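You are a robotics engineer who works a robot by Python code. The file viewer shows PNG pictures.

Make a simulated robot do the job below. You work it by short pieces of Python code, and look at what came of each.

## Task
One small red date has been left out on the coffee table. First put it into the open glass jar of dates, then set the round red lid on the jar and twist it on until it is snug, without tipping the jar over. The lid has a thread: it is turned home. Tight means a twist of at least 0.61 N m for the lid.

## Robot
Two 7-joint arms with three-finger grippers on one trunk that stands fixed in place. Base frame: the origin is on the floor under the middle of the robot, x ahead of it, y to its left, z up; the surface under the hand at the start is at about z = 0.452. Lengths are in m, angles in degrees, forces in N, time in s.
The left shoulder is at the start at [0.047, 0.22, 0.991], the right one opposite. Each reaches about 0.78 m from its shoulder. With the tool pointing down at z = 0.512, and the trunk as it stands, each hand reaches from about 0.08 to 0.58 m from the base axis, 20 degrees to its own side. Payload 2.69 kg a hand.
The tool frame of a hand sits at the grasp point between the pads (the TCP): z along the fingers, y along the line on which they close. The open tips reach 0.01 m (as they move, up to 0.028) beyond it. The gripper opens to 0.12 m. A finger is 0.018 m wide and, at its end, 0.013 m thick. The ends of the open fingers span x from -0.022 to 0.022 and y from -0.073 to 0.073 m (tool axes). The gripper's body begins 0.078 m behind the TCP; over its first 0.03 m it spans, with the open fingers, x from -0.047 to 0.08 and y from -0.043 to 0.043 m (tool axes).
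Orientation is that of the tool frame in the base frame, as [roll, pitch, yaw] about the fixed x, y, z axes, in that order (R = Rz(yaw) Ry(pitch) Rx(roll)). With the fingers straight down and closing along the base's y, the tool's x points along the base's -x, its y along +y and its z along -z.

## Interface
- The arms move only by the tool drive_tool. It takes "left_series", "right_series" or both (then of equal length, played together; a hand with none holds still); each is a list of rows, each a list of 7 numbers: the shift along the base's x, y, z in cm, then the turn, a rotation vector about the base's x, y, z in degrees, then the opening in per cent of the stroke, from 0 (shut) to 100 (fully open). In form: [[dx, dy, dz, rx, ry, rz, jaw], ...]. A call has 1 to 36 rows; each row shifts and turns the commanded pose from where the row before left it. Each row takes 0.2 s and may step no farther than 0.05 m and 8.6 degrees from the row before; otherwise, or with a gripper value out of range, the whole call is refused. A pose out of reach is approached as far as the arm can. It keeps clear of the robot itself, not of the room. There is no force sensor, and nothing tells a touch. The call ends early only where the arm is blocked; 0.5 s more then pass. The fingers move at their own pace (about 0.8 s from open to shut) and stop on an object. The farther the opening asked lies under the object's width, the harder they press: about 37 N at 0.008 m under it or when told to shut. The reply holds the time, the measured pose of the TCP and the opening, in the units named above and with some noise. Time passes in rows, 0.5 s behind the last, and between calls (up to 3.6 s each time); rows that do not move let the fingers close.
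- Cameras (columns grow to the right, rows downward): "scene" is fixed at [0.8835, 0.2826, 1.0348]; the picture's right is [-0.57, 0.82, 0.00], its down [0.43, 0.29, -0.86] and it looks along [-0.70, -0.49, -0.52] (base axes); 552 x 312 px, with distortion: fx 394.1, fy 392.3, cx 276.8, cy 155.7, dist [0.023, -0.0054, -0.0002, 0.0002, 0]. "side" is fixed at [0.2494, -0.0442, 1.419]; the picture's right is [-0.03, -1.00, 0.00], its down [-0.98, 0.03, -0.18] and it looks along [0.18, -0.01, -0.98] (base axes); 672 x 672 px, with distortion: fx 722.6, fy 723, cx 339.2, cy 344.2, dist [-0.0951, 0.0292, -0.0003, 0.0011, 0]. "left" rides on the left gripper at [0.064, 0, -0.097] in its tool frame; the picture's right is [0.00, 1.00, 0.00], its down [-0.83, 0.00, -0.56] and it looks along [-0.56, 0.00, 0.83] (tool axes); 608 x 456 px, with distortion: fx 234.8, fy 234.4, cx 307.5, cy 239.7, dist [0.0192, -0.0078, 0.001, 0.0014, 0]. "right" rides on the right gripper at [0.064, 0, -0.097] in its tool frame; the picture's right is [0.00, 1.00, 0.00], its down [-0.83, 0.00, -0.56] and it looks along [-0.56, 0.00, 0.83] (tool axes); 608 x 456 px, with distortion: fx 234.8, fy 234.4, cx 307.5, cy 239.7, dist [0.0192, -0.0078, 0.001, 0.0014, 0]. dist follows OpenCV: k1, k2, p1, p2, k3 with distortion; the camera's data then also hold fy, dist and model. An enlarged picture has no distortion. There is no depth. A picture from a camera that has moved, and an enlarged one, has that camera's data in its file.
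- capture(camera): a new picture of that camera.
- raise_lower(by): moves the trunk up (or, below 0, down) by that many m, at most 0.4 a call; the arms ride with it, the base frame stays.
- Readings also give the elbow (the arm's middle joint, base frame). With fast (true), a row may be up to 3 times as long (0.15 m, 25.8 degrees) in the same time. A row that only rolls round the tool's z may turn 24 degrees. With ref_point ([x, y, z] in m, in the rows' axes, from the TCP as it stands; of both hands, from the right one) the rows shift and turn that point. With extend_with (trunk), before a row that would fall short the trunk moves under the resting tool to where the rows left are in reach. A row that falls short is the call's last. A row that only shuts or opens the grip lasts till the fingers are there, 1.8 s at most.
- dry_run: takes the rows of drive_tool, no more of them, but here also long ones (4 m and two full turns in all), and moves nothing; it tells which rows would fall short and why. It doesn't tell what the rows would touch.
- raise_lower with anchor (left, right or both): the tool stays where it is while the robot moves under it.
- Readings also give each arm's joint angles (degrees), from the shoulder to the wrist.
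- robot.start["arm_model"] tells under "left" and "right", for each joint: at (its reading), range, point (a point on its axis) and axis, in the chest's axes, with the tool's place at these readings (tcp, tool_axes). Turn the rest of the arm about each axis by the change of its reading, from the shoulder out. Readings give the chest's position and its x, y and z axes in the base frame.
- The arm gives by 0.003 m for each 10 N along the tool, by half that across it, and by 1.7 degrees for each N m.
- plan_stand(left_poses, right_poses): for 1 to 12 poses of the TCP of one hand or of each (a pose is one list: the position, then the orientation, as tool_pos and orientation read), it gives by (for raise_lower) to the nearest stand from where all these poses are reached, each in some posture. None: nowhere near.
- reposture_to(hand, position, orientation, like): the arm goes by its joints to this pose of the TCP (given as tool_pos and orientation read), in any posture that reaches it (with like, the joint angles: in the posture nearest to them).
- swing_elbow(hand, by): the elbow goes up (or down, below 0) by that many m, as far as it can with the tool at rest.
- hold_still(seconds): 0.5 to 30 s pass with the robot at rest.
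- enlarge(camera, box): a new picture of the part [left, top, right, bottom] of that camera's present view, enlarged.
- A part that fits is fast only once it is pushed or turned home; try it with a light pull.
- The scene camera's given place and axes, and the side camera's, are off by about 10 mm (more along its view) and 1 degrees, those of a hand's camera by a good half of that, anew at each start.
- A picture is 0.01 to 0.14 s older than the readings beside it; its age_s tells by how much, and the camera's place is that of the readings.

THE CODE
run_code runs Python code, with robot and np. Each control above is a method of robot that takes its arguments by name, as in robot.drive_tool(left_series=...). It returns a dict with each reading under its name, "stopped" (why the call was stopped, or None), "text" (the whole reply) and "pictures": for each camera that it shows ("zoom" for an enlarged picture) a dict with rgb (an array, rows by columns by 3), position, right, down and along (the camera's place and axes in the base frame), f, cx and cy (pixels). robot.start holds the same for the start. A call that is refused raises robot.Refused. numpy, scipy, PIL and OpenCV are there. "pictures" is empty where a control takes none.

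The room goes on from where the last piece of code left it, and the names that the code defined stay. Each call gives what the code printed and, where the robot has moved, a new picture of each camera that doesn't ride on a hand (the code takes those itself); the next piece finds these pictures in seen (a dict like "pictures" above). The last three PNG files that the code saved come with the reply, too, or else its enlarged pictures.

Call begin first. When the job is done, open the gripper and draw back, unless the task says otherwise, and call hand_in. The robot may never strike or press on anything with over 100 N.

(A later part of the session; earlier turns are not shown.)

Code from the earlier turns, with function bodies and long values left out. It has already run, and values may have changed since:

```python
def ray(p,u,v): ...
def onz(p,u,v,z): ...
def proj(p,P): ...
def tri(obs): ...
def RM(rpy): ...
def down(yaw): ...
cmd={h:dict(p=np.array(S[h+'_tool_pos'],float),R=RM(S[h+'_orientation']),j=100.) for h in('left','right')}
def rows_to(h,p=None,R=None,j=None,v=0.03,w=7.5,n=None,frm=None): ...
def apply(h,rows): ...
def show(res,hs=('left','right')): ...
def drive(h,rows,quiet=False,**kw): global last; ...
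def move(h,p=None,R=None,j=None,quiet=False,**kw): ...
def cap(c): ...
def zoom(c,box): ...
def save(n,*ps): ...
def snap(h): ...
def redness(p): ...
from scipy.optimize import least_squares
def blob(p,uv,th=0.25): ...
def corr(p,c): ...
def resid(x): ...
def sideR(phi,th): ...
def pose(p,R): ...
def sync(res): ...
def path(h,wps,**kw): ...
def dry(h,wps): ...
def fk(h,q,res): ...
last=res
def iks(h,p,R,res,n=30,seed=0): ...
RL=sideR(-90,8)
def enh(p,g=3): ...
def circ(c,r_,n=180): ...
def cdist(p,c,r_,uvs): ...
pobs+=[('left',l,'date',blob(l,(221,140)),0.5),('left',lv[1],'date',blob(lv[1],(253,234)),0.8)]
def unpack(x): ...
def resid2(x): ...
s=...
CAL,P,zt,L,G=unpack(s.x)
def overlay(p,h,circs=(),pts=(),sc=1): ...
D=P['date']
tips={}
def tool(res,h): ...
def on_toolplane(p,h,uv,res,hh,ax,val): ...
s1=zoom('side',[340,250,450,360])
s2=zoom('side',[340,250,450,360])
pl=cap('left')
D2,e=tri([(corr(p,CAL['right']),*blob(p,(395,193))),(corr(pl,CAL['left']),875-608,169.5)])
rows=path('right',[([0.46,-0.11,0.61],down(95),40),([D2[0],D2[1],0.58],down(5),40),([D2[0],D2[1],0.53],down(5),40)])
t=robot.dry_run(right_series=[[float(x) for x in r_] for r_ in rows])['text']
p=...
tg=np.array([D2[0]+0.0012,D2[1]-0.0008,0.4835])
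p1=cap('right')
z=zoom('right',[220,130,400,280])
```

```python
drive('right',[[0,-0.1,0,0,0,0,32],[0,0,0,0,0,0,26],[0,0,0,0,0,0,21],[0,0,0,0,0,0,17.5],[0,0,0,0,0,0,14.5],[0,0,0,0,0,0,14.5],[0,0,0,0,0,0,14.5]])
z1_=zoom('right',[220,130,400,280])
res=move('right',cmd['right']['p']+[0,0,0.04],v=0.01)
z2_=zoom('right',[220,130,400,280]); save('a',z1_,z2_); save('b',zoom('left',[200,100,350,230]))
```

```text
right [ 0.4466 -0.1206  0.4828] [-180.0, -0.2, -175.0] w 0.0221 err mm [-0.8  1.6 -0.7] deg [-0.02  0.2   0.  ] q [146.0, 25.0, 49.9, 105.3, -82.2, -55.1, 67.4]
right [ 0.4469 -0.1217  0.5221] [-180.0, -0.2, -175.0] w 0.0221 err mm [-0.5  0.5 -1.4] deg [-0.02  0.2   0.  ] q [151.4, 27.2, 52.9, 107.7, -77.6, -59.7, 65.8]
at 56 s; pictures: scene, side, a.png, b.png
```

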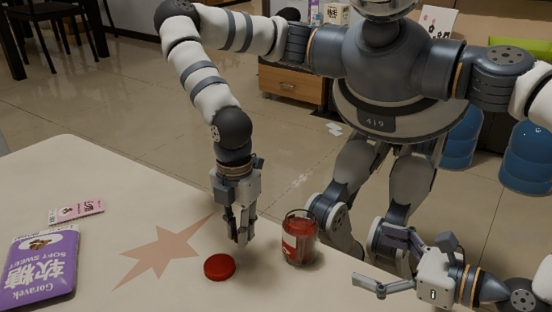

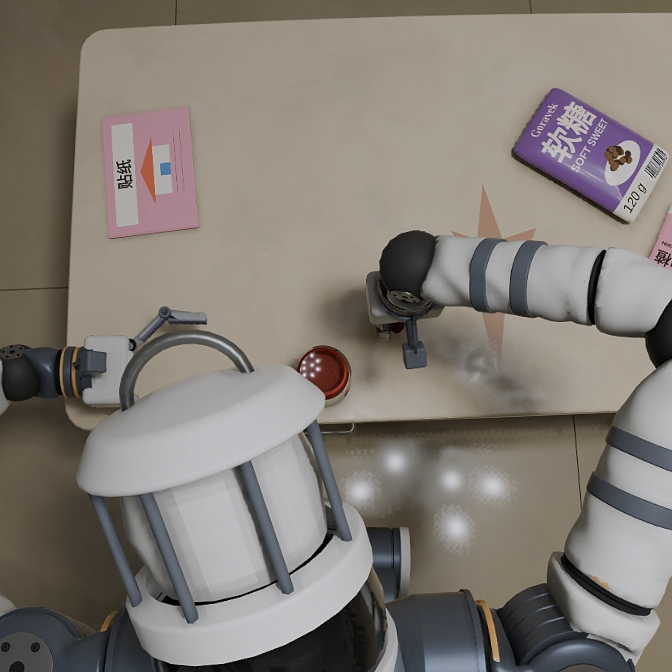

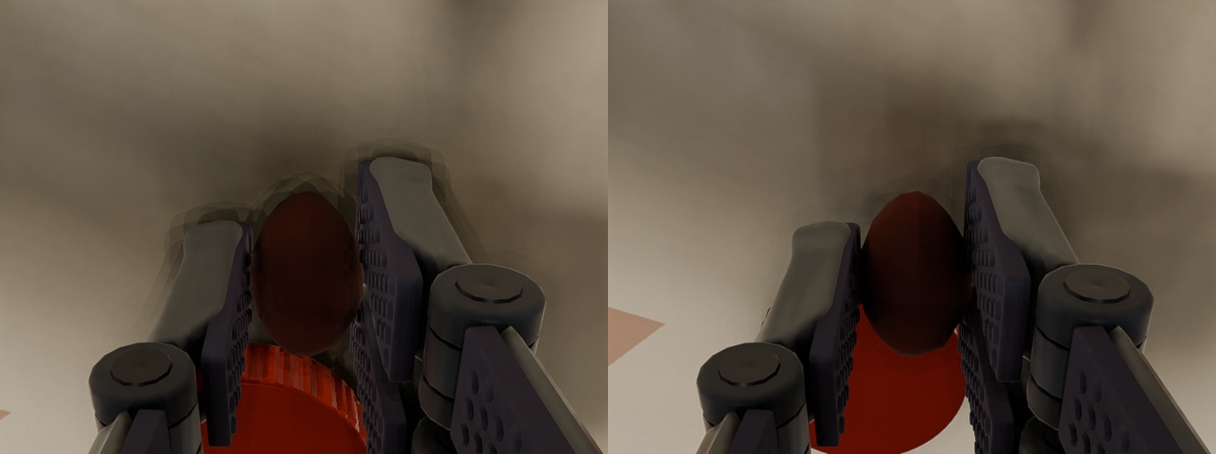

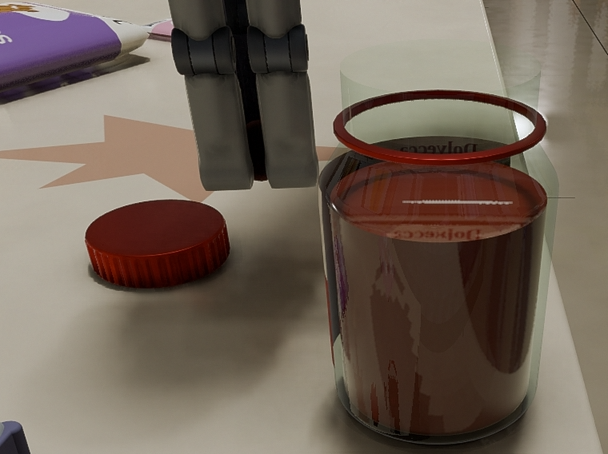

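```python
J=G[:2].copy()
rows=path('right',[([0.446,-0.12,0.61],None,None),([J[0],J[1],0.61],down(5),None)],v=0.02)
t=robot.dry_run(right_series=[[float(x) for x in r_] for r_ in rows])['text']; print(t)
def settle(h,p,R=None,n=2,tol=0.0005):
    # correct the commanded pose by the measured error
    res=last
    for _ in range(n):
        t,Rm=tool(res,h); e=np.array(p)-t
        er=np.zeros(3) if R is None else (R*Rm.inv()).as_rotvec(degrees=True)
        if np.abs(e).max()<tol and np.abs(er).max()<0.25: break
        res=drive(h,[list(e*100)+list(er)+[cmd[h]['j']]],quiet=True)
    show(res,(h,)); return res
if t.startswith('every'):
    drive('right',rows)
    move('right',[J[0],J[1],0.595],v=0.008)
    res=settle('right',[J[0],J[1],0.594])
    cs=[(G[:3],G[3]),([G[0],G[1],G[2]+0.015],0.0275)]
    save('a',overlay(zoom('right',[200,120,420,300]),'right',cs),overlay(zoom('left',[240,60,390,190]),'left',cs))
```

```text
every row is in reach
right [ 0.3745 -0.0227  0.6093] [-179.9, -0.2, -175.0] w 0.0221 err mm [-2.3  0.8 -0.7] deg [-0.12  0.19  0.  ] q [158.1, 16.3, 69.8, 114.2, -68.7, -69.7, 84.2]
right [ 0.3753 -0.0228  0.5952] [-180.0, -0.3, -175.0] w 0.0221 err mm [-1.5  0.7  0.2] deg [-0.03  0.3   0.  ] q [155.5, 16.2, 69.0, 114.5, -71.6, -68.8, 85.3]
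right [ 0.3776 -0.0233  0.5933] [-180.0, -0.2, -175.0] w 0.0221 err mm [-0.3  0.6 -1.4] deg [-0.02  0.2   0.  ] q [155.4, 16.2, 68.9, 114.2, -71.6, -68.8, 84.8]
at 61 s; pictures: scene, side, a.png
```

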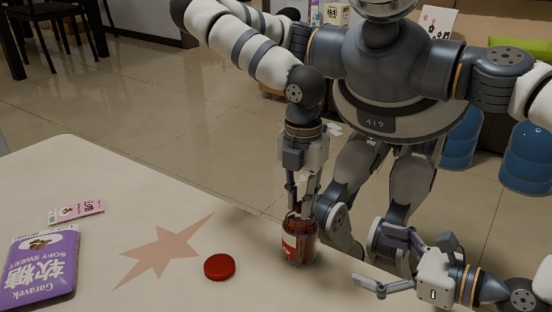

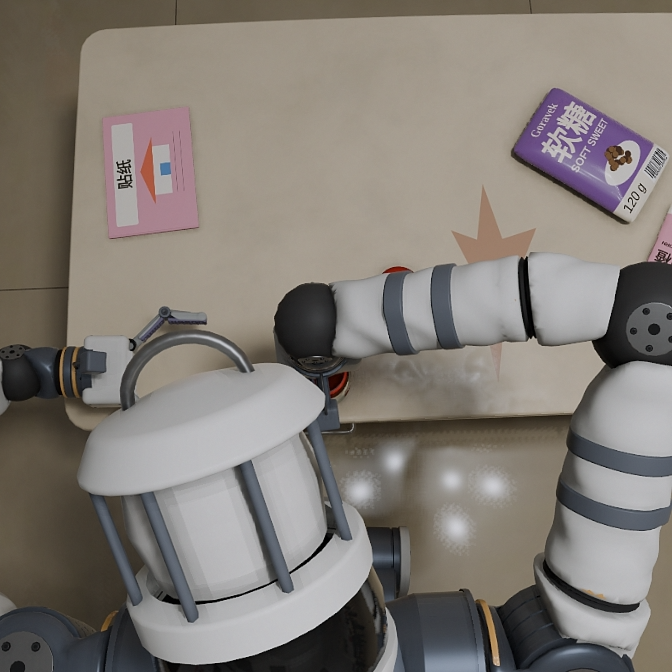

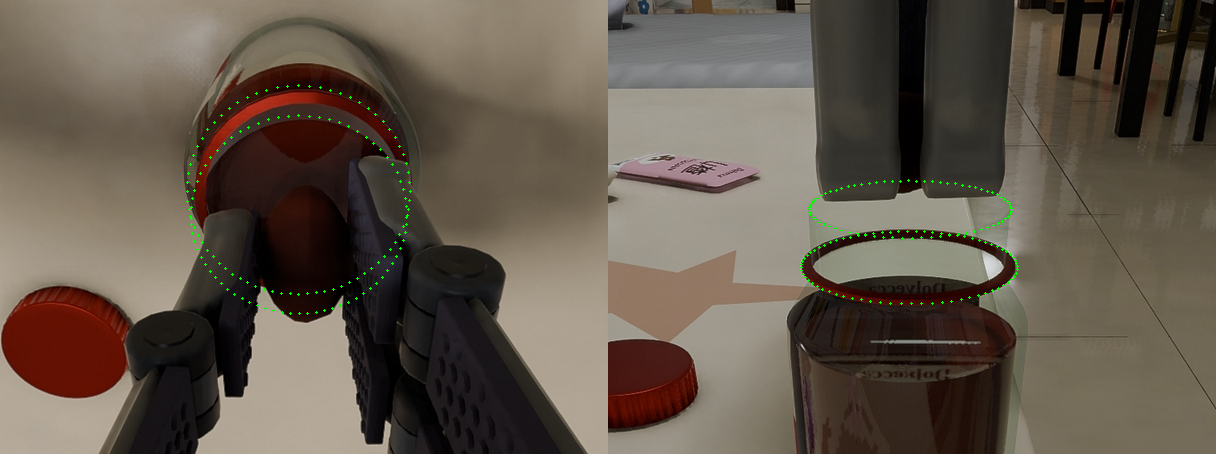

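```python
move('right',cmd['right']['p']+[0,0,-0.004],v=0.002)
drive('right',[[0,0,0,0,0,0,22],[0,0,0,0,0,0,28],[0,0,0,0,0,0,28],[0,0,0,0,0,0,28]])
move('right',cmd['right']['p']+[0,0,0.04],v=0.015,j=28)
save('a',overlay(zoom('right',[200,90,420,270]),'right',cs[:1]),overlay(zoom('left',[240,100,390,230]),'left',cs[:1]))
```

```text
right [ 0.3761 -0.0239  0.5905] [-180.0, -0.2, -175.0] w 0.0221 err mm [-1.8 -0.  -0.2] deg [-0.02  0.2   0.  ] q [155.1, 16.0, 68.4, 114.2, -72.1, -68.3, 85.0]
right [ 0.3761 -0.0239  0.5905] [-180.0, -0.2, -175.0] w 0.0335 err mm [-1.8 -0.  -0.2] deg [-0.02  0.2   0.  ] q [155.1, 16.0, 68.4, 114.2, -72.1, -68.2, 85.0]
right [ 0.378  -0.0243  0.6305] [-180.0, 0.0, -175.0] w 0.0335 err mm [ 0.1 -0.4 -0.2] deg [-0. -0.  0.] q [156.4, 18.2, 75.3, 113.2, -68.5, -75.4, 83.9]
at 65 s; pictures: scene, side, a.png
```

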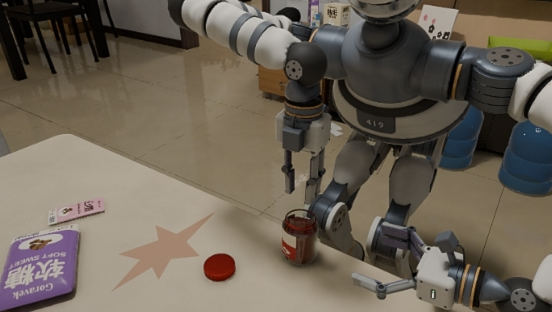

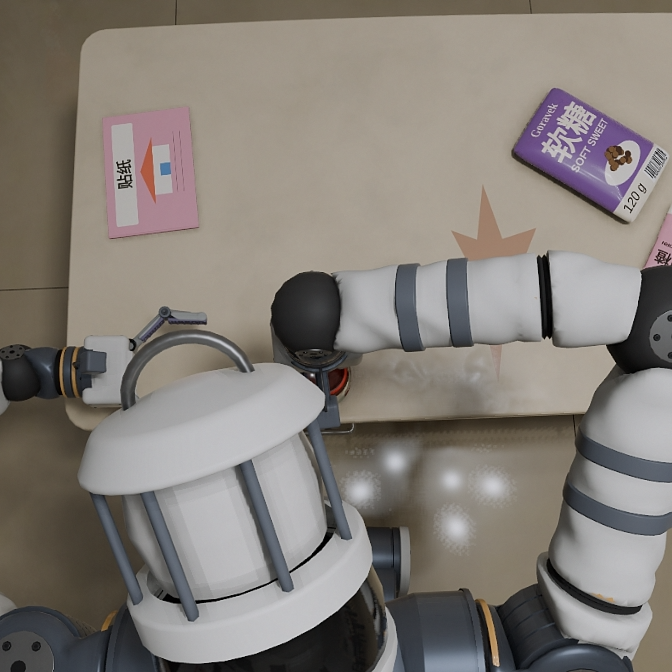

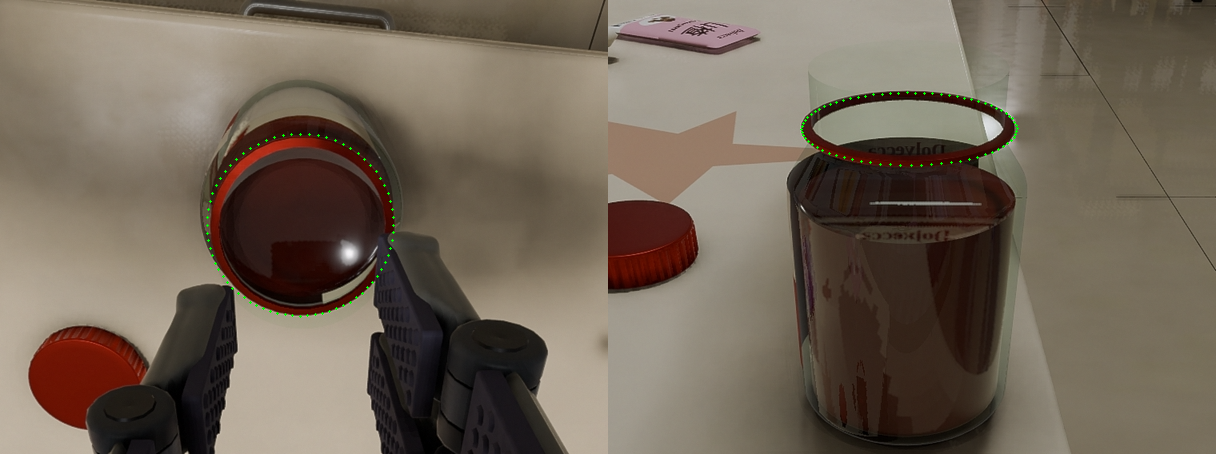

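```python
def gam(p,g=0.5):
    a=p['rgb'] if isinstance(p,dict) else p
    return (255*(a/255.)**g).astype(np.uint8)
za=zoom('right',[255,130,360,225]); zb=zoom('left',[265,120,365,235])
save('a',gam(za),gam(zb)); save('b',cap('right'),cap('left'))
save('c',gam(zoom('scene',[265,200,335,275])))
```

```text
at 65 s; pictures: a.png, b.png, c.png
```

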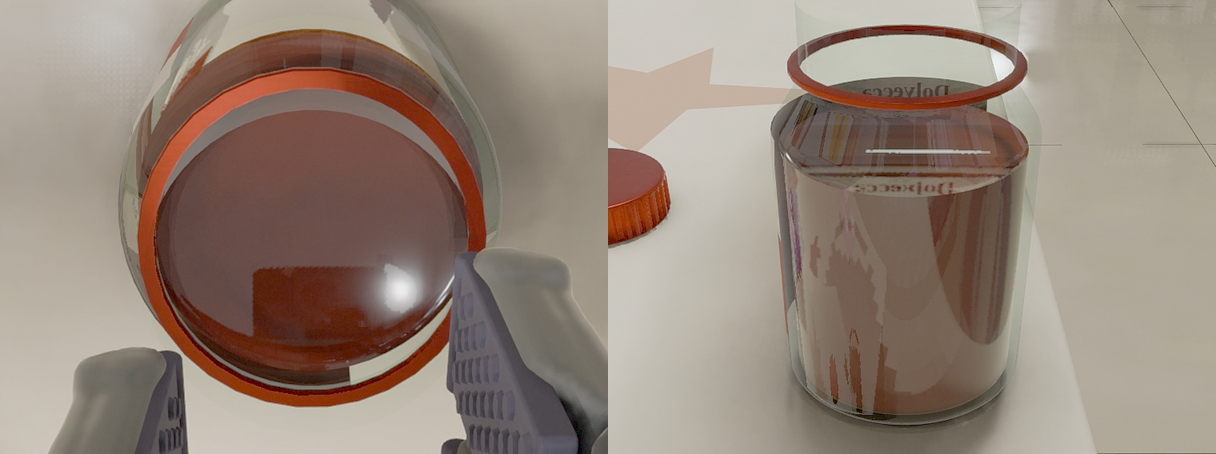

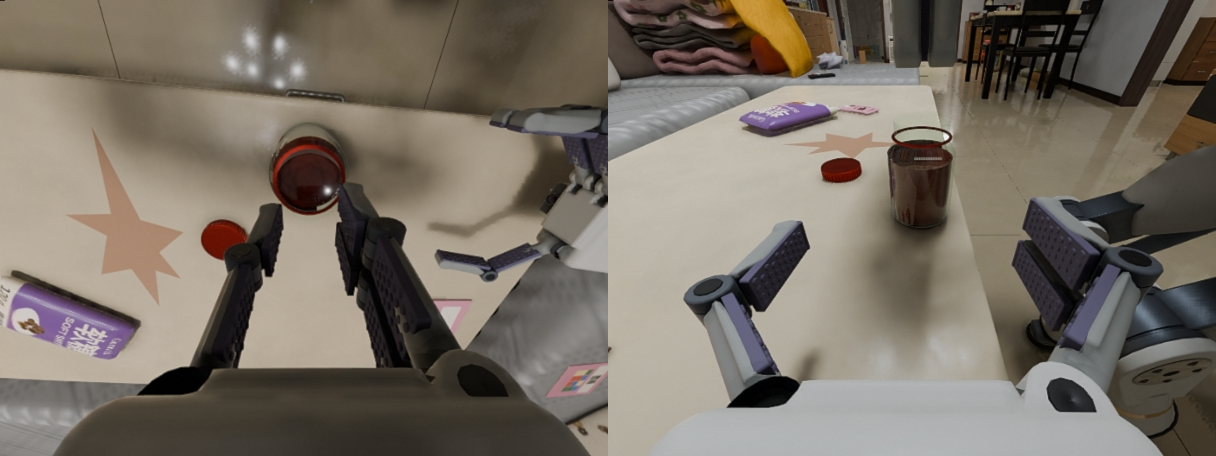

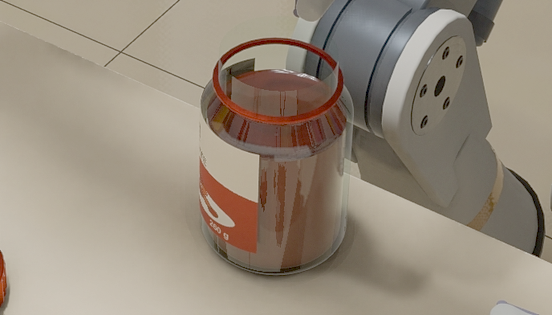

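```python
move('right',[L[0],L[1],0.60],down(5),j=70)
zL=RL.as_matrix()[:,2]
GL=np.array([J[0],J[1],0.499])-0.008*zL
rows=path('left',[(GL-0.11*zL,RL,100),(GL-0.06*zL,RL,100)],v=0.015)
t=robot.dry_run(left_series=[[float(x) for x in r_] for r_ in rows+[list(6*zL)+[0,0,0,100]]])['text']; print(t)
if t.startswith('every'):
    res=drive('left',rows); print(res['left_elbow'])
    save('a',overlay(cap('left'),'left',cs,sc=1.5),cap('right')); save('b',zoom('scene',[270,190,500,312]))
```

```text
right [ 0.4978 -0.13    0.5995] [179.8, -0.5, -175.0] w 0.0843 err mm [-2.7 -0.4 -0.5] deg [ 0.16  0.52 -0.  ] q [150.5, 29.9, 67.7, 94.1, -72.2, -77.8, 53.7]
every row is in reach
left [0.3752 0.0436 0.5071] [179.8, -82.2, -89.9] w 0.12 err mm [-1.6 -0.3 -1.4] deg [-0.2   0.03 -0.1 ] q [105.0, 55.0, 69.3, 106.0, 9.8, -36.1, 40.7]
[0.2532, 0.4422, 0.6958]
at 68 s; pictures: scene, side, a.png, b.png
```

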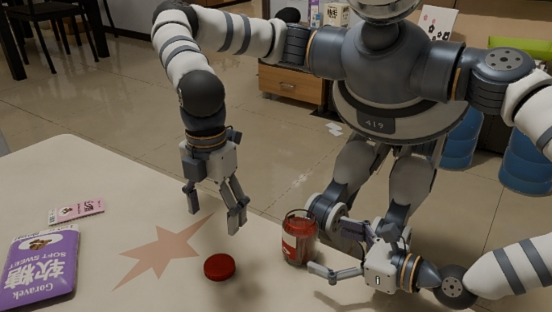

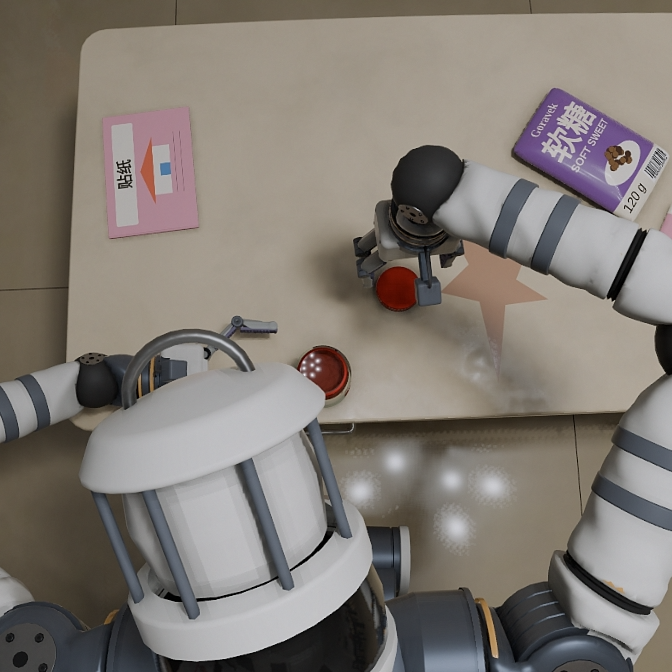

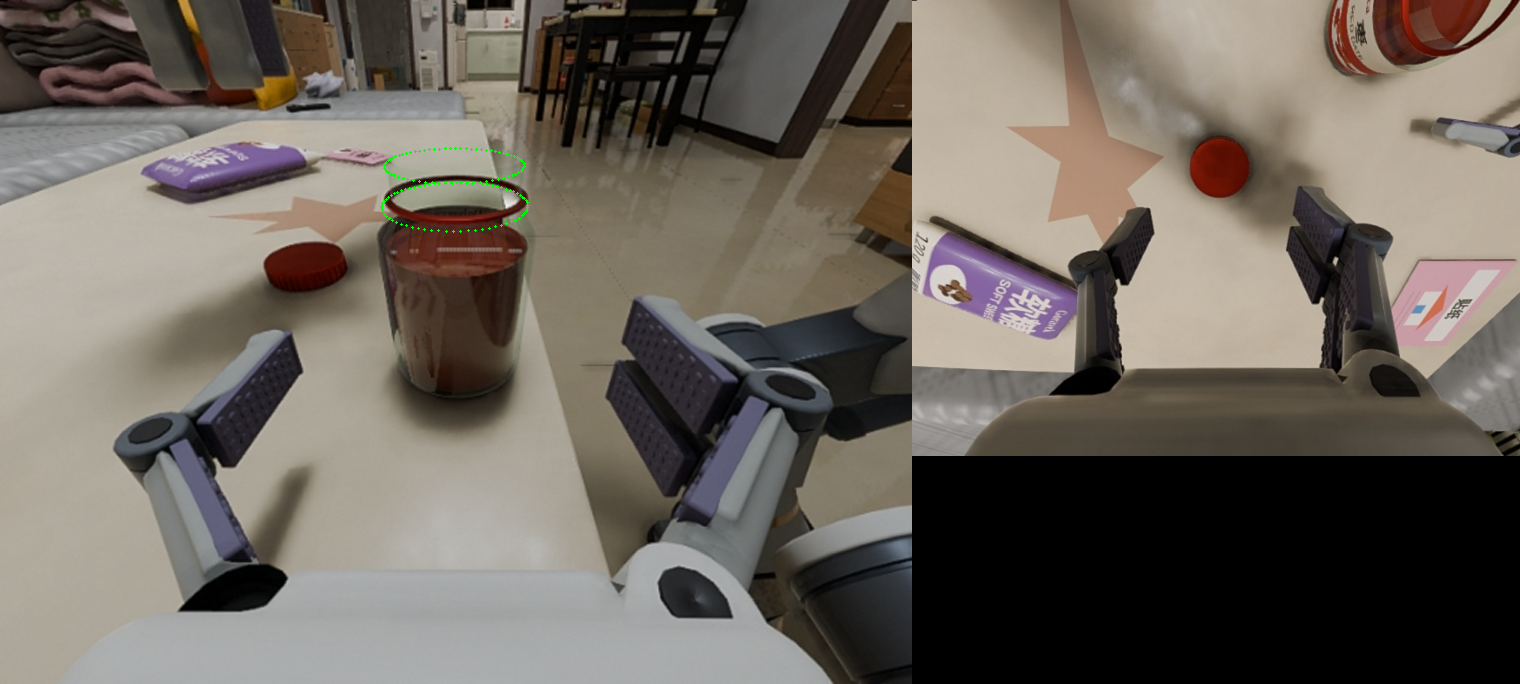

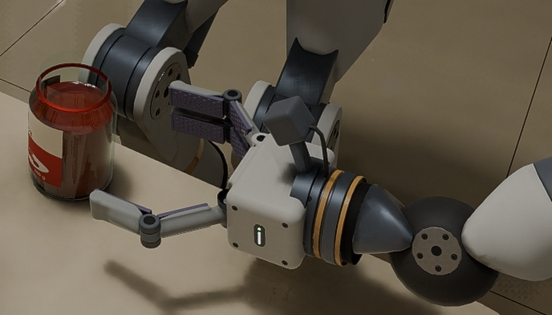

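```python
zk=zoom('left',[220,85,390,275]); zk2=zoom('left',[130,120,270,205])
save('a',overlay(zk,'left',cs),overlay(zk2,'left',[(L[:3],L[3])],[P[k] for k in 'BCDEF']))
print(zk['position'],zk['rgb'].shape,zk['age_s'])
```

```text
[0.3744 0.1313 0.5849] (454, 608, 3) 0.052
at 68 s; pictures: a.png
```

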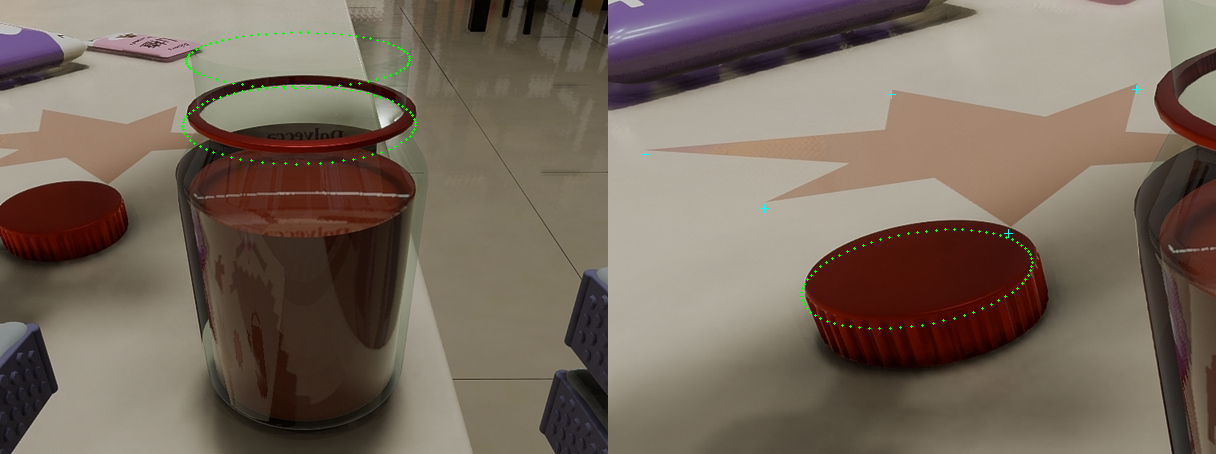

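```python
o6=lambda a:[(u-608,v) for u,v in a]
extra_ring=[('left',zk,[(187,115),(215,92),(260,79),(310,76),(360,81),(400,95),(416,113),(395,137),(350,149),(300,153),(250,149),(205,135)],3),
('right',za,[(138,240),(160,155),(225,92),(305,69),(390,88),(455,145),(486,230),(400,383),(310,407),(220,382),(160,318)],4),
('left',zb,o6([(787,65),(830,35),(905,25),(985,37),(1028,66),(990,98),(910,109),(825,96)]),3)]
extra_lid=[('left',zk2,o6([(805,285),(830,254),(880,231),(950,220),(1005,228),(1035,255),(1005,292),(950,313),(880,319),(825,307)]),3)]
for k,uv in dict(E=(643,150),D=(765,202),F=(893,90),B=(1137,86),C=(1011,227)).items(): pobs.append(('left',zk2,k,np.array(uv,float)-[608,0],3 if k=='E' else 1.5))
def resid3(x):
    C,P,zt,L,G=unpack(x); out=list(resid2(x))
    for h,p,uv,sg in extra_ring: out+=list(cdist(corr(p,C[h]),G[:3],G[3],uv)/sg)
    for h,p,uv,sg in extra_lid: out+=list(cdist(corr(p,C[h]),L[:3],L[3],uv)/sg)
    out.append((zt-0.452)/0.0005)
    return np.array(out)
def njac(f): return lambda x:np.stack([(f(x+e*2e-5)-f(x-e*2e-5))/4e-5 for e in np.eye(len(x))],1)
s=least_squares(resid3,s.x,x_scale=0.001,jac=njac(resid3),max_nfev=10)
CAL,P,zt,L,G=unpack(s.x)
for h in CAL: print(h,CAL[h][:3],np.degrees(CAL[h][3:]))
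print(P,zt,'lid',L,'ring',G,'rms',np.sqrt(np.mean(s.fun**2)))
cs=[(G[:3],G[3]),([G[0],G[1],G[2]+0.015],0.0275)]
save('a',overlay(zk,'left',cs),overlay(zk2,'left',[(L[:3],L[3])],[P[k] for k in 'BCDEF']))
save('b',overlay(zb,'left',cs),overlay(za,'right',cs))
for j,uvs in {50:[(303,247),(323,247),(361,247)],20:[(314,266),(357,266)]}.items():
    res=tips[j][0]; w=res['right_width']
    print(j,[on_toolplane(tips[j][2],'left',uv,res,'right',1,w/2).round(4).tolist() for uv in uvs])
```

```text
right [-0.0022 -0.0011 -0.0059] [0.4644 0.1721 0.5011]
left [-0.0003  0.0003 -0.0053] [ 0.5991  0.0887 -0.458 ]
{'date': array([ 0.4714, -0.0288,  0.4596]), 'A': array([ 0.3703, -0.2606,  0.4511]), 'B': array([ 0.4807, -0.3364,  0.4513]), 'C': array([ 0.495 , -0.1873,  0.4512]), 'D': array([ 0.5841, -0.2082,  0.4511]), 'E': array([ 0.6521, -0.2578,  0.4511]), 'F': array([ 0.5846, -0.3301,  0.4511])} 0.4511450832805039 lid [ 0.5003 -0.1295  0.4642  0.03  ] ring [ 0.3772 -0.0229  0.5415  0.0305] rms 1.0783106980563149
50 [[0.0054, 0.0298, 0.0301], [-0.0031, 0.0298, 0.03], [-0.0193, 0.0298, 0.0299]]
20 [[-0.0031, 0.0119, 0.0308], [-0.0206, 0.0119, 0.0307]]
at 68 s; pictures: a.png, b.png
```

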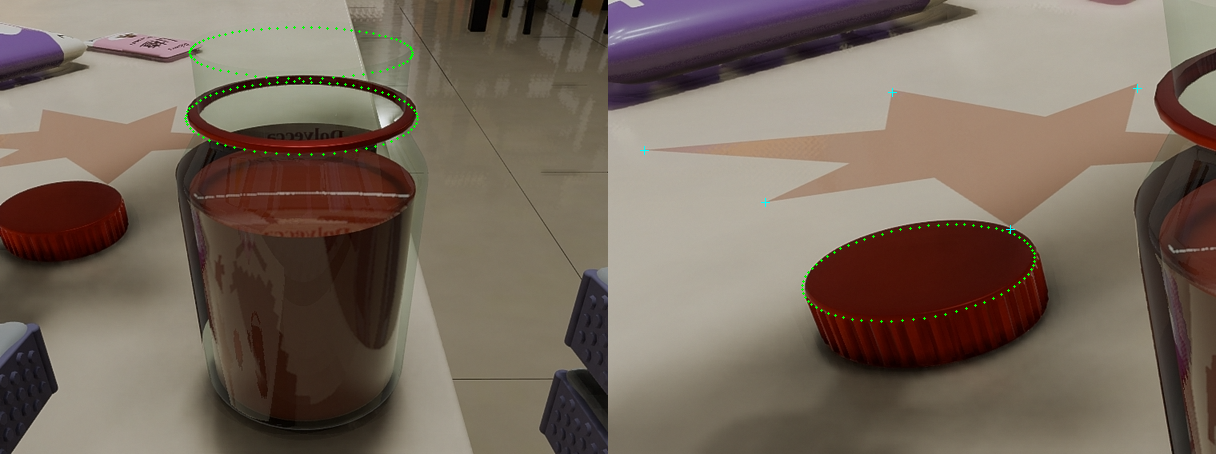

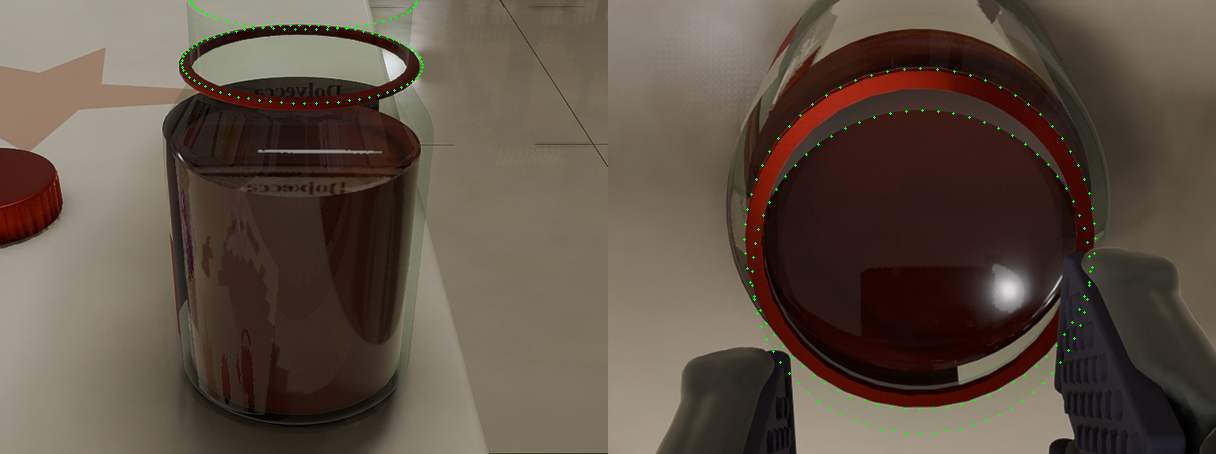

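```python
J=G[:2].copy()
GL=np.array([J[0],J[1],0.499])-0.008*zL
move('left',GL+[0.001,0,0.001],RL,v=0.012)
res=settle('left',GL,RL,tol=0.0007)
res=drive('left',[[0,0,0,0,0,0,70]]*2)
save('a',overlay(cap('left'),'left',cs,sc=1.5)); save('b',zoom('scene',[255,190,485,312]))
```

```text
left [ 0.3759 -0.0165  0.4993] [179.7, -82.2, -89.8] w 0.12 err mm [-2.3 -1.5 -1.8] deg [-0.2   0.04 -0.1 ] q [101.8, 45.9, 72.3, 104.9, 13.2, -27.9, 38.1]
left [ 0.3766 -0.0148  0.4997] [179.7, -82.1, -90.0] w 0.12 err mm [-1.8  0.2 -2. ] deg [-0.5   0.12 -0.39] q [101.8, 45.9, 72.3, 104.8, 13.2, -28.1, 38.1]
left [ 0.3769 -0.0144  0.4988] [-177.4, -81.8, -92.7] w 0.0841 err mm [-1.5  0.6 -2.9] deg [-0.21 -0.29 -0.22] q [101.9, 46.0, 72.3, 105.2, 13.0, -27.5, 37.9]
at 71 s; pictures: scene, side, a.png, b.png
```

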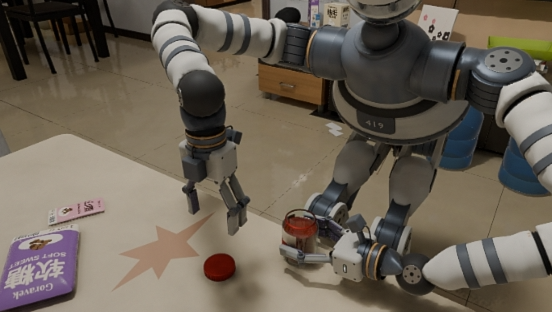

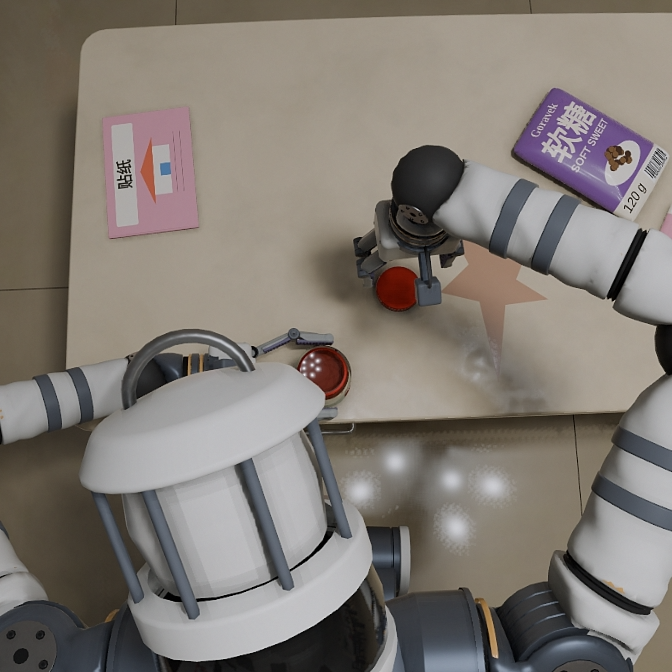

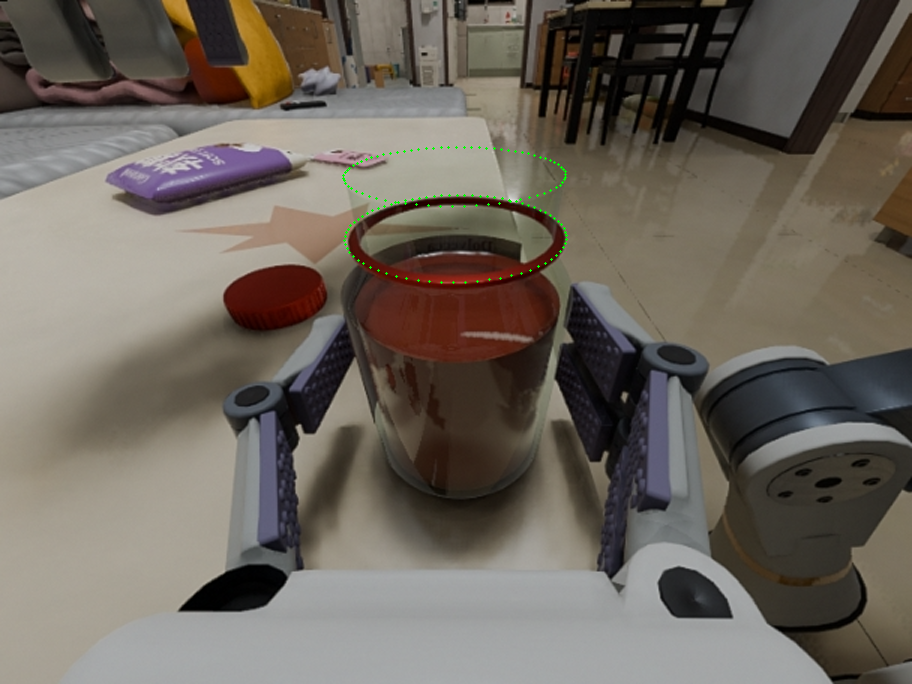

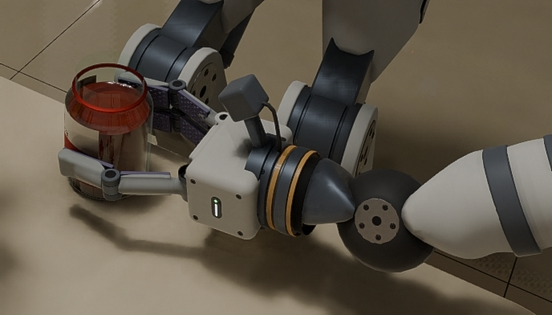

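```python
move('right',[L[0]+0.001,L[1]-0.0005,0.515],down(5),j=66,v=0.02)
res=settle('right',[L[0],L[1],0.505],down(5))
pa=overlay(zoom('right',[190,120,430,300]),'right',[(L[:3],L[3])])
save('a',pa)
show(res,('left',))
```

```text
right [ 0.4996 -0.13    0.5146] [179.9, -0.4, -175.1] w 0.0794 err mm [-1.7  0.  -0.4] deg [ 0.07  0.41 -0.1 ] q [140.4, 28.5, 64.5, 92.9, -80.7, -69.6, 55.6]
right [ 0.4996 -0.129   0.505 ] [-180.0, -0.3, -175.1] w 0.0794 err mm [-1.3  0.7 -0.5] deg [-0.03  0.4  -0.2 ] q [139.5, 28.0, 63.7, 92.6, -81.4, -68.3, 55.9]
left [ 0.3769 -0.0144  0.4988] [-177.4, -81.8, -92.7] w 0.0841 err mm [-1.5  0.6 -2.9] deg [-0.21 -0.29 -0.22] q [101.5, 45.8, 72.3, 104.6, 13.1, -27.8, 37.7]
at 74 s; pictures: scene, side, a.png
```

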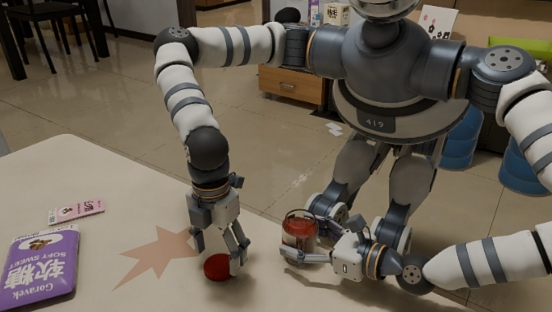

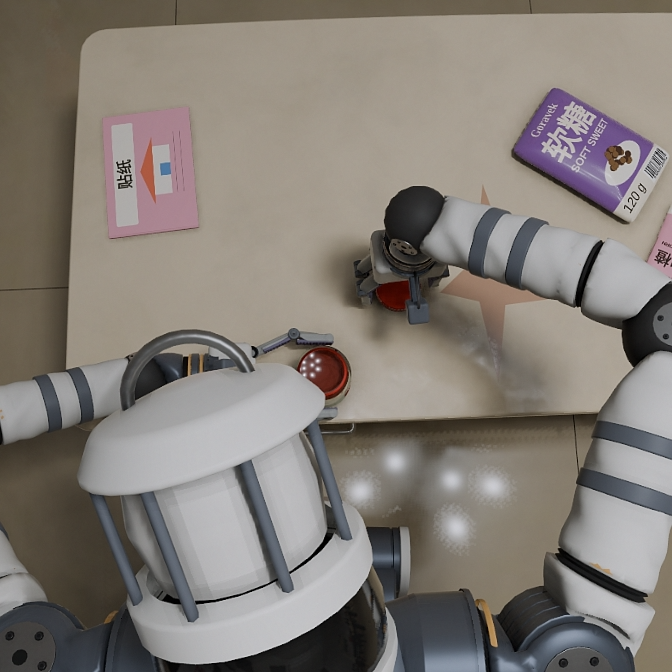

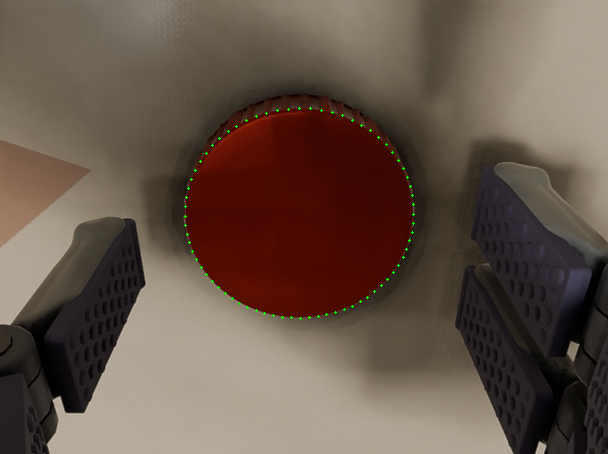

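```python
move('right',cmd['right']['p']+[0.0005,-0.0003,-0.021],v=0.006)
res=settle('right',[L[0],L[1],0.4832],None,tol=0.0006)
save('a',overlay(zoom('right',[190,130,430,310]),'right',[(L[:3],L[3])]),zoom('left',[120,140,260,245]))
```

```text
right [ 0.5004 -0.1305  0.4847] [179.8, -0.4, -175.0] w 0.0794 err mm [-1.  -0.5  0.2] deg [ 0.16  0.52 -0.1 ] q [137.4, 27.2, 62.2, 91.2, -82.7, -65.9, 55.8]
right [ 0.5007 -0.1289  0.4818] [179.8, -0.4, -175.0] w 0.0794 err mm [-0.9  2.1 -1.3] deg [ 0.16  0.52 -0.1 ] q [137.4, 27.2, 62.1, 91.1, -82.7, -65.8, 55.6]
at 76 s; pictures: scene, side, a.png
```

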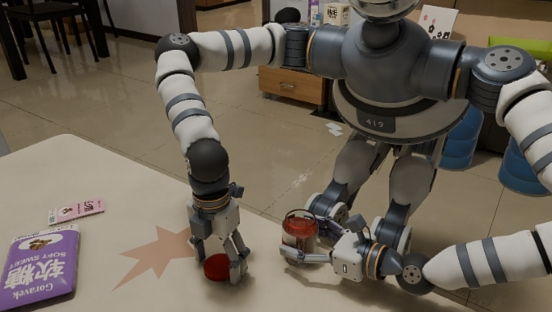

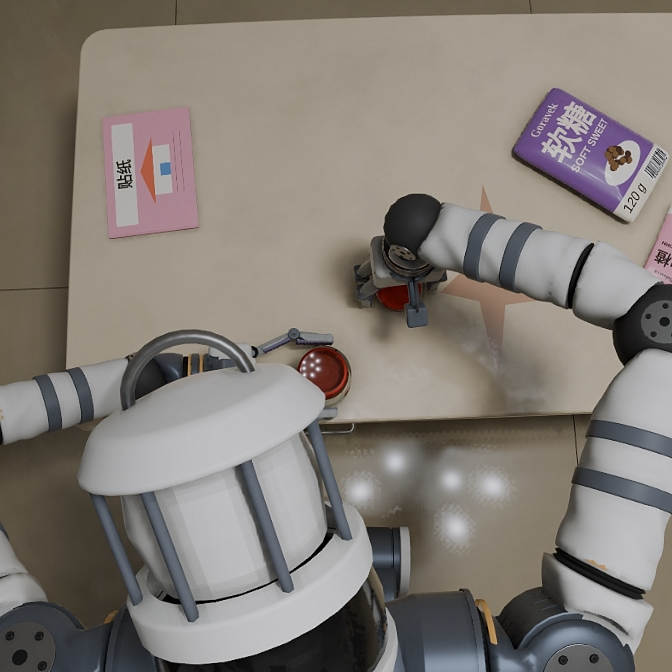

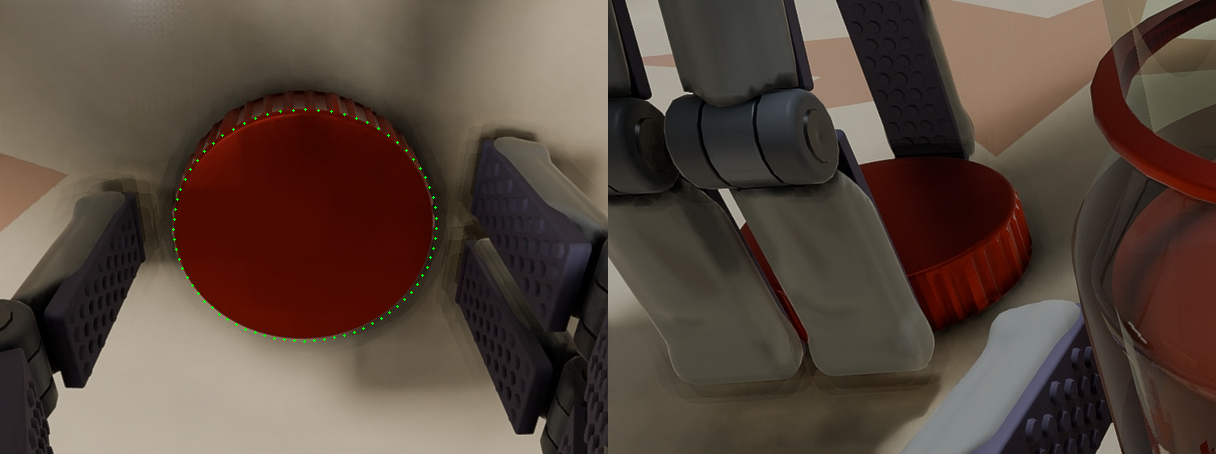

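```python
drive('right',[[0,-0.05,0.08,0,0,0,60],[0,0,0,0,0,0,55],[0,0,0,0,0,0,52]])
res=drive('right',[[0,0,0,0,0,0,48],[0,0,0,0,0,0,44],[0,0,0,0,0,0,40],[0,0,0,0,0,0,40]])
res_grip=res
g1=zoom('right',[190,130,430,310])
res=move('right',cmd['right']['p']+[0,0,0.03],v=0.008)
g2=zoom('right',[190,130,430,310]); res_lift=res
save('a',overlay(g1,'right',[(L[:3],L[3])]),g2); save('b',zoom('left',[90,90,260,220]))
```

```text
right [ 0.5023 -0.13    0.4847] [179.8, -0.4, -175.0] w 0.0621 err mm [0.7 1.5 0.8] deg [ 0.16  0.52 -0.1 ] q [137.5, 27.3, 62.1, 91.0, -82.6, -65.9, 55.4]
right [ 0.5023 -0.13    0.4847] [179.8, -0.4, -175.0] w 0.0604 err mm [0.7 1.5 0.8] deg [ 0.16  0.52 -0.1 ] q [137.5, 27.3, 62.1, 91.0, -82.6, -65.9, 55.4]
right [ 0.5012 -0.1304  0.5125] [179.8, -0.4, -175.0] w 0.0604 err mm [-0.4  1.1 -1.4] deg [ 0.16  0.52 -0.1 ] q [140.7, 28.7, 64.2, 92.9, -80.6, -69.3, 55.3]
at 80 s; pictures: scene, side, a.png, b.png
```

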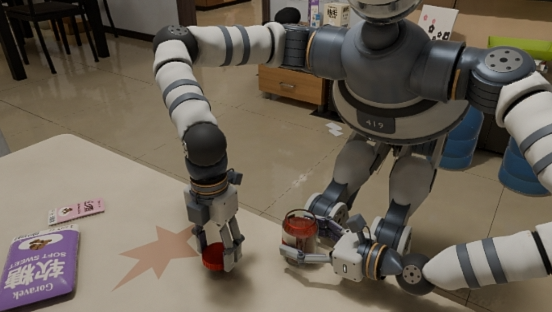

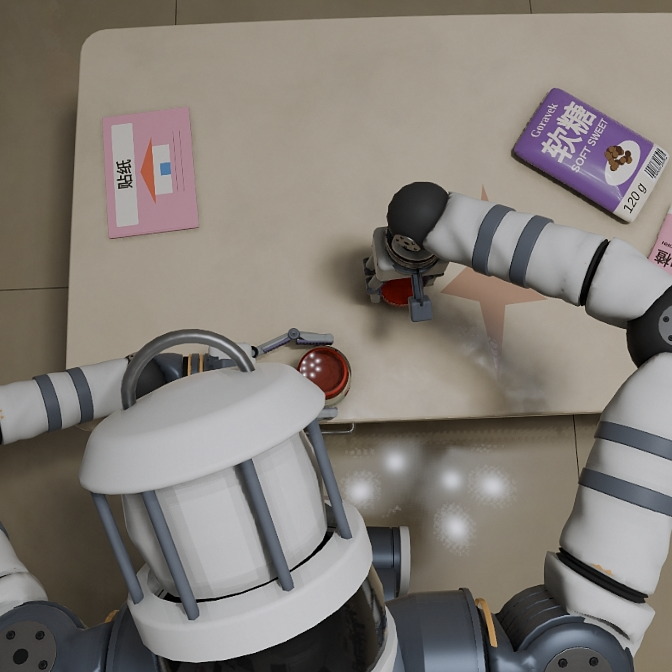

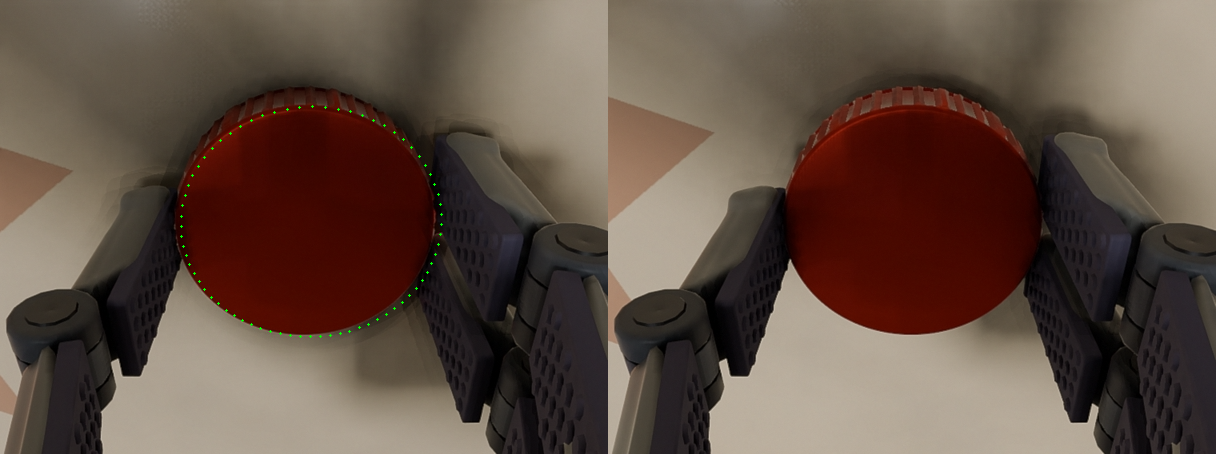

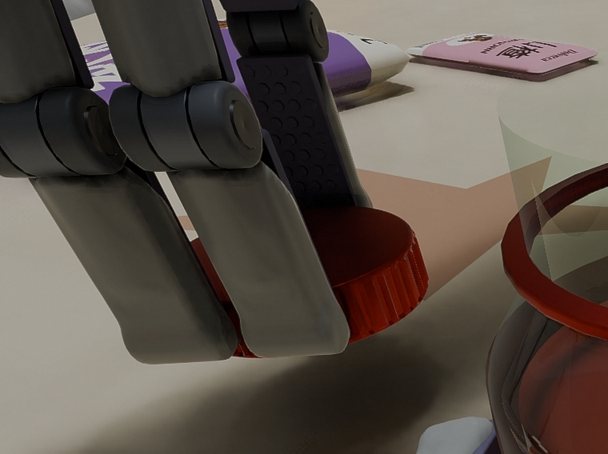

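```python
j0=zoom('left',[200,80,410,240])
drive('left',[[0,0,0,0,0,0,64],[0,0,0,0,0,0,61]])
res=drive('left',[[0,0,0,0,0,0,57],[0,0,0,0,0,0,53],[0,0,0,0,0,0,48],[0,0,0,0,0,0,48]])
j1=zoom('left',[200,80,410,240])
save('a',overlay(j0,'left',cs),overlay(j1,'left',cs)); save('b',zoom('scene',[255,190,385,290]))
```

```text
left [ 0.3769 -0.0144  0.4987] [-177.4, -81.9, -92.8] w 0.0735 err mm [-1.5  0.6 -3. ] deg [-0.31 -0.28 -0.32] q [101.8, 45.9, 72.3, 105.0, 13.1, -27.6, 37.8]
left [ 0.3771 -0.0142  0.4988] [-177.4, -81.9, -92.8] w 0.071 err mm [-1.3  0.8 -2.9] deg [-0.31 -0.28 -0.32] q [101.9, 45.9, 72.2, 104.9, 13.0, -27.7, 37.9]
at 82 s; pictures: scene, side, a.png, b.png
```

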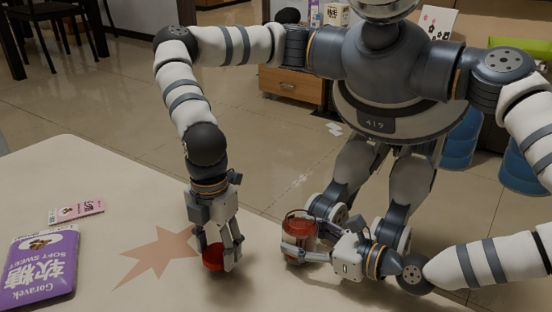

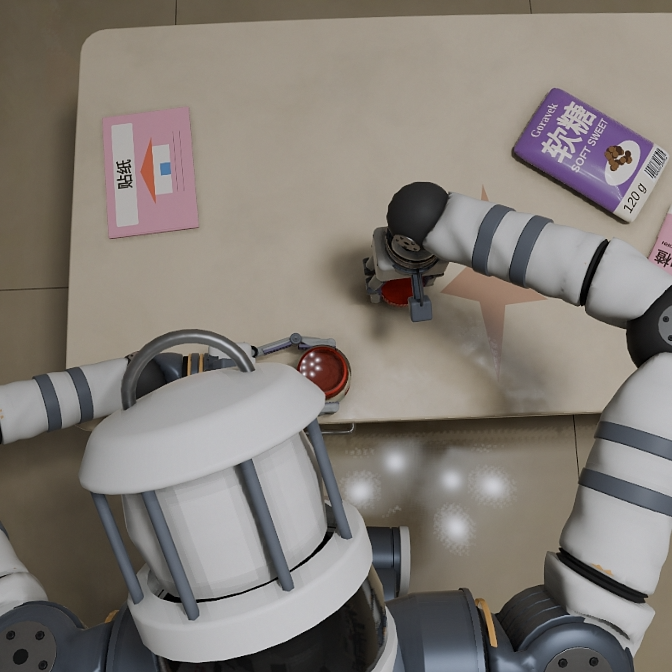

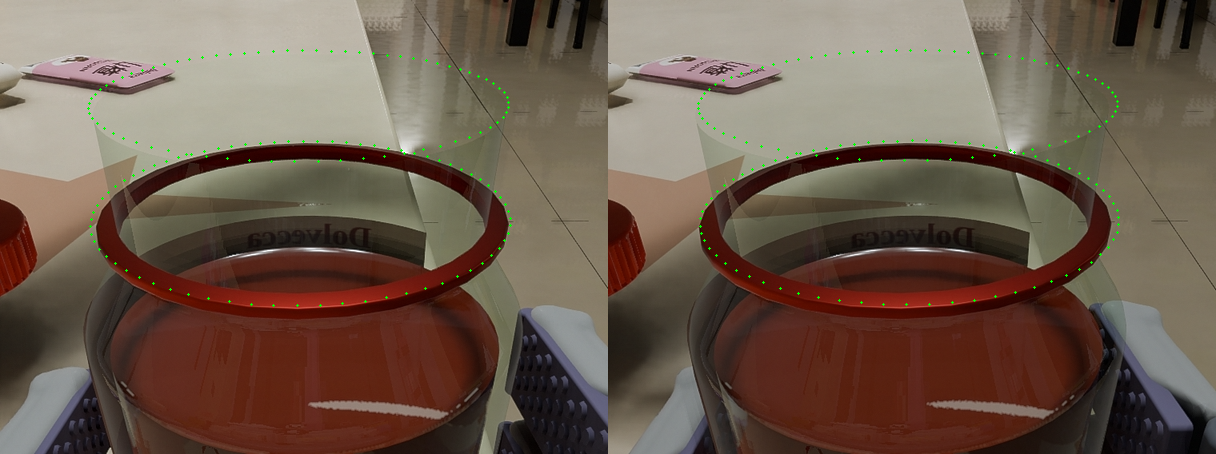

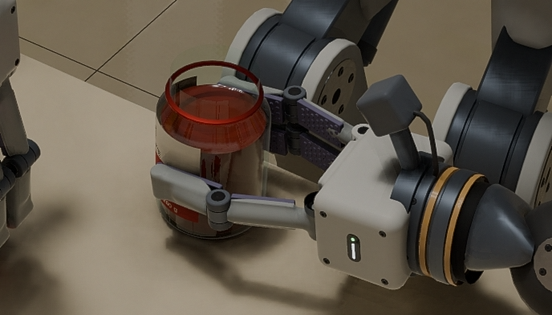

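```python
# lid's top edge in the hand picture (g2)
pts=o6([(786,210),(800,167),(845,123),(912,108),(980,124),(1025,165),(1040,220),(1020,282),(975,320),(912,335),(850,319),(803,277)])
q=corr(g2,CAL['right'])
f=lambda x:cdist(q,x[:3],0.030,pts)
t,Rm=tool(res_lift,'right')
sx=least_squares(f,t+[0,0,-0.02],x_scale=0.001,jac=njac(f)); print(sx.x,sx.fun.round(1)); lid_t=Rm.inv().apply(sx.x-t); print('lid top in tool',lid_t)
J=np.array([0.3778,-0.0229])
for y0 in(200,225,245):
  for y1 in (-60,-80):
    print(y0,y1,dry('right',[([0.48,-0.12,0.62],down(5),40),([0.44,-0.09,0.62],down(120),40),([*J,0.61],down(y0),40),([*J,0.585],down(y0),40),([*J,0.58],down(100),40),([*J,0.575],down(y1),40)]))
```

```text
[ 0.5023 -0.1301  0.4911] [-0.5  0.6  1.9 -0.7 -0.5 -0.1 -0.9  0.4  1.   1.3 -0.7 -1.6]
lid top in tool [-0.0013  0.0001  0.0214]
200 -60 every row is in reach
200 -80 every row is in reach
225 -60 every row is in reach
225 -80 every row is in reach
245 -60 every row is in reach
245 -80 every row is in reach
at 82 s; pictures: scene, side
```

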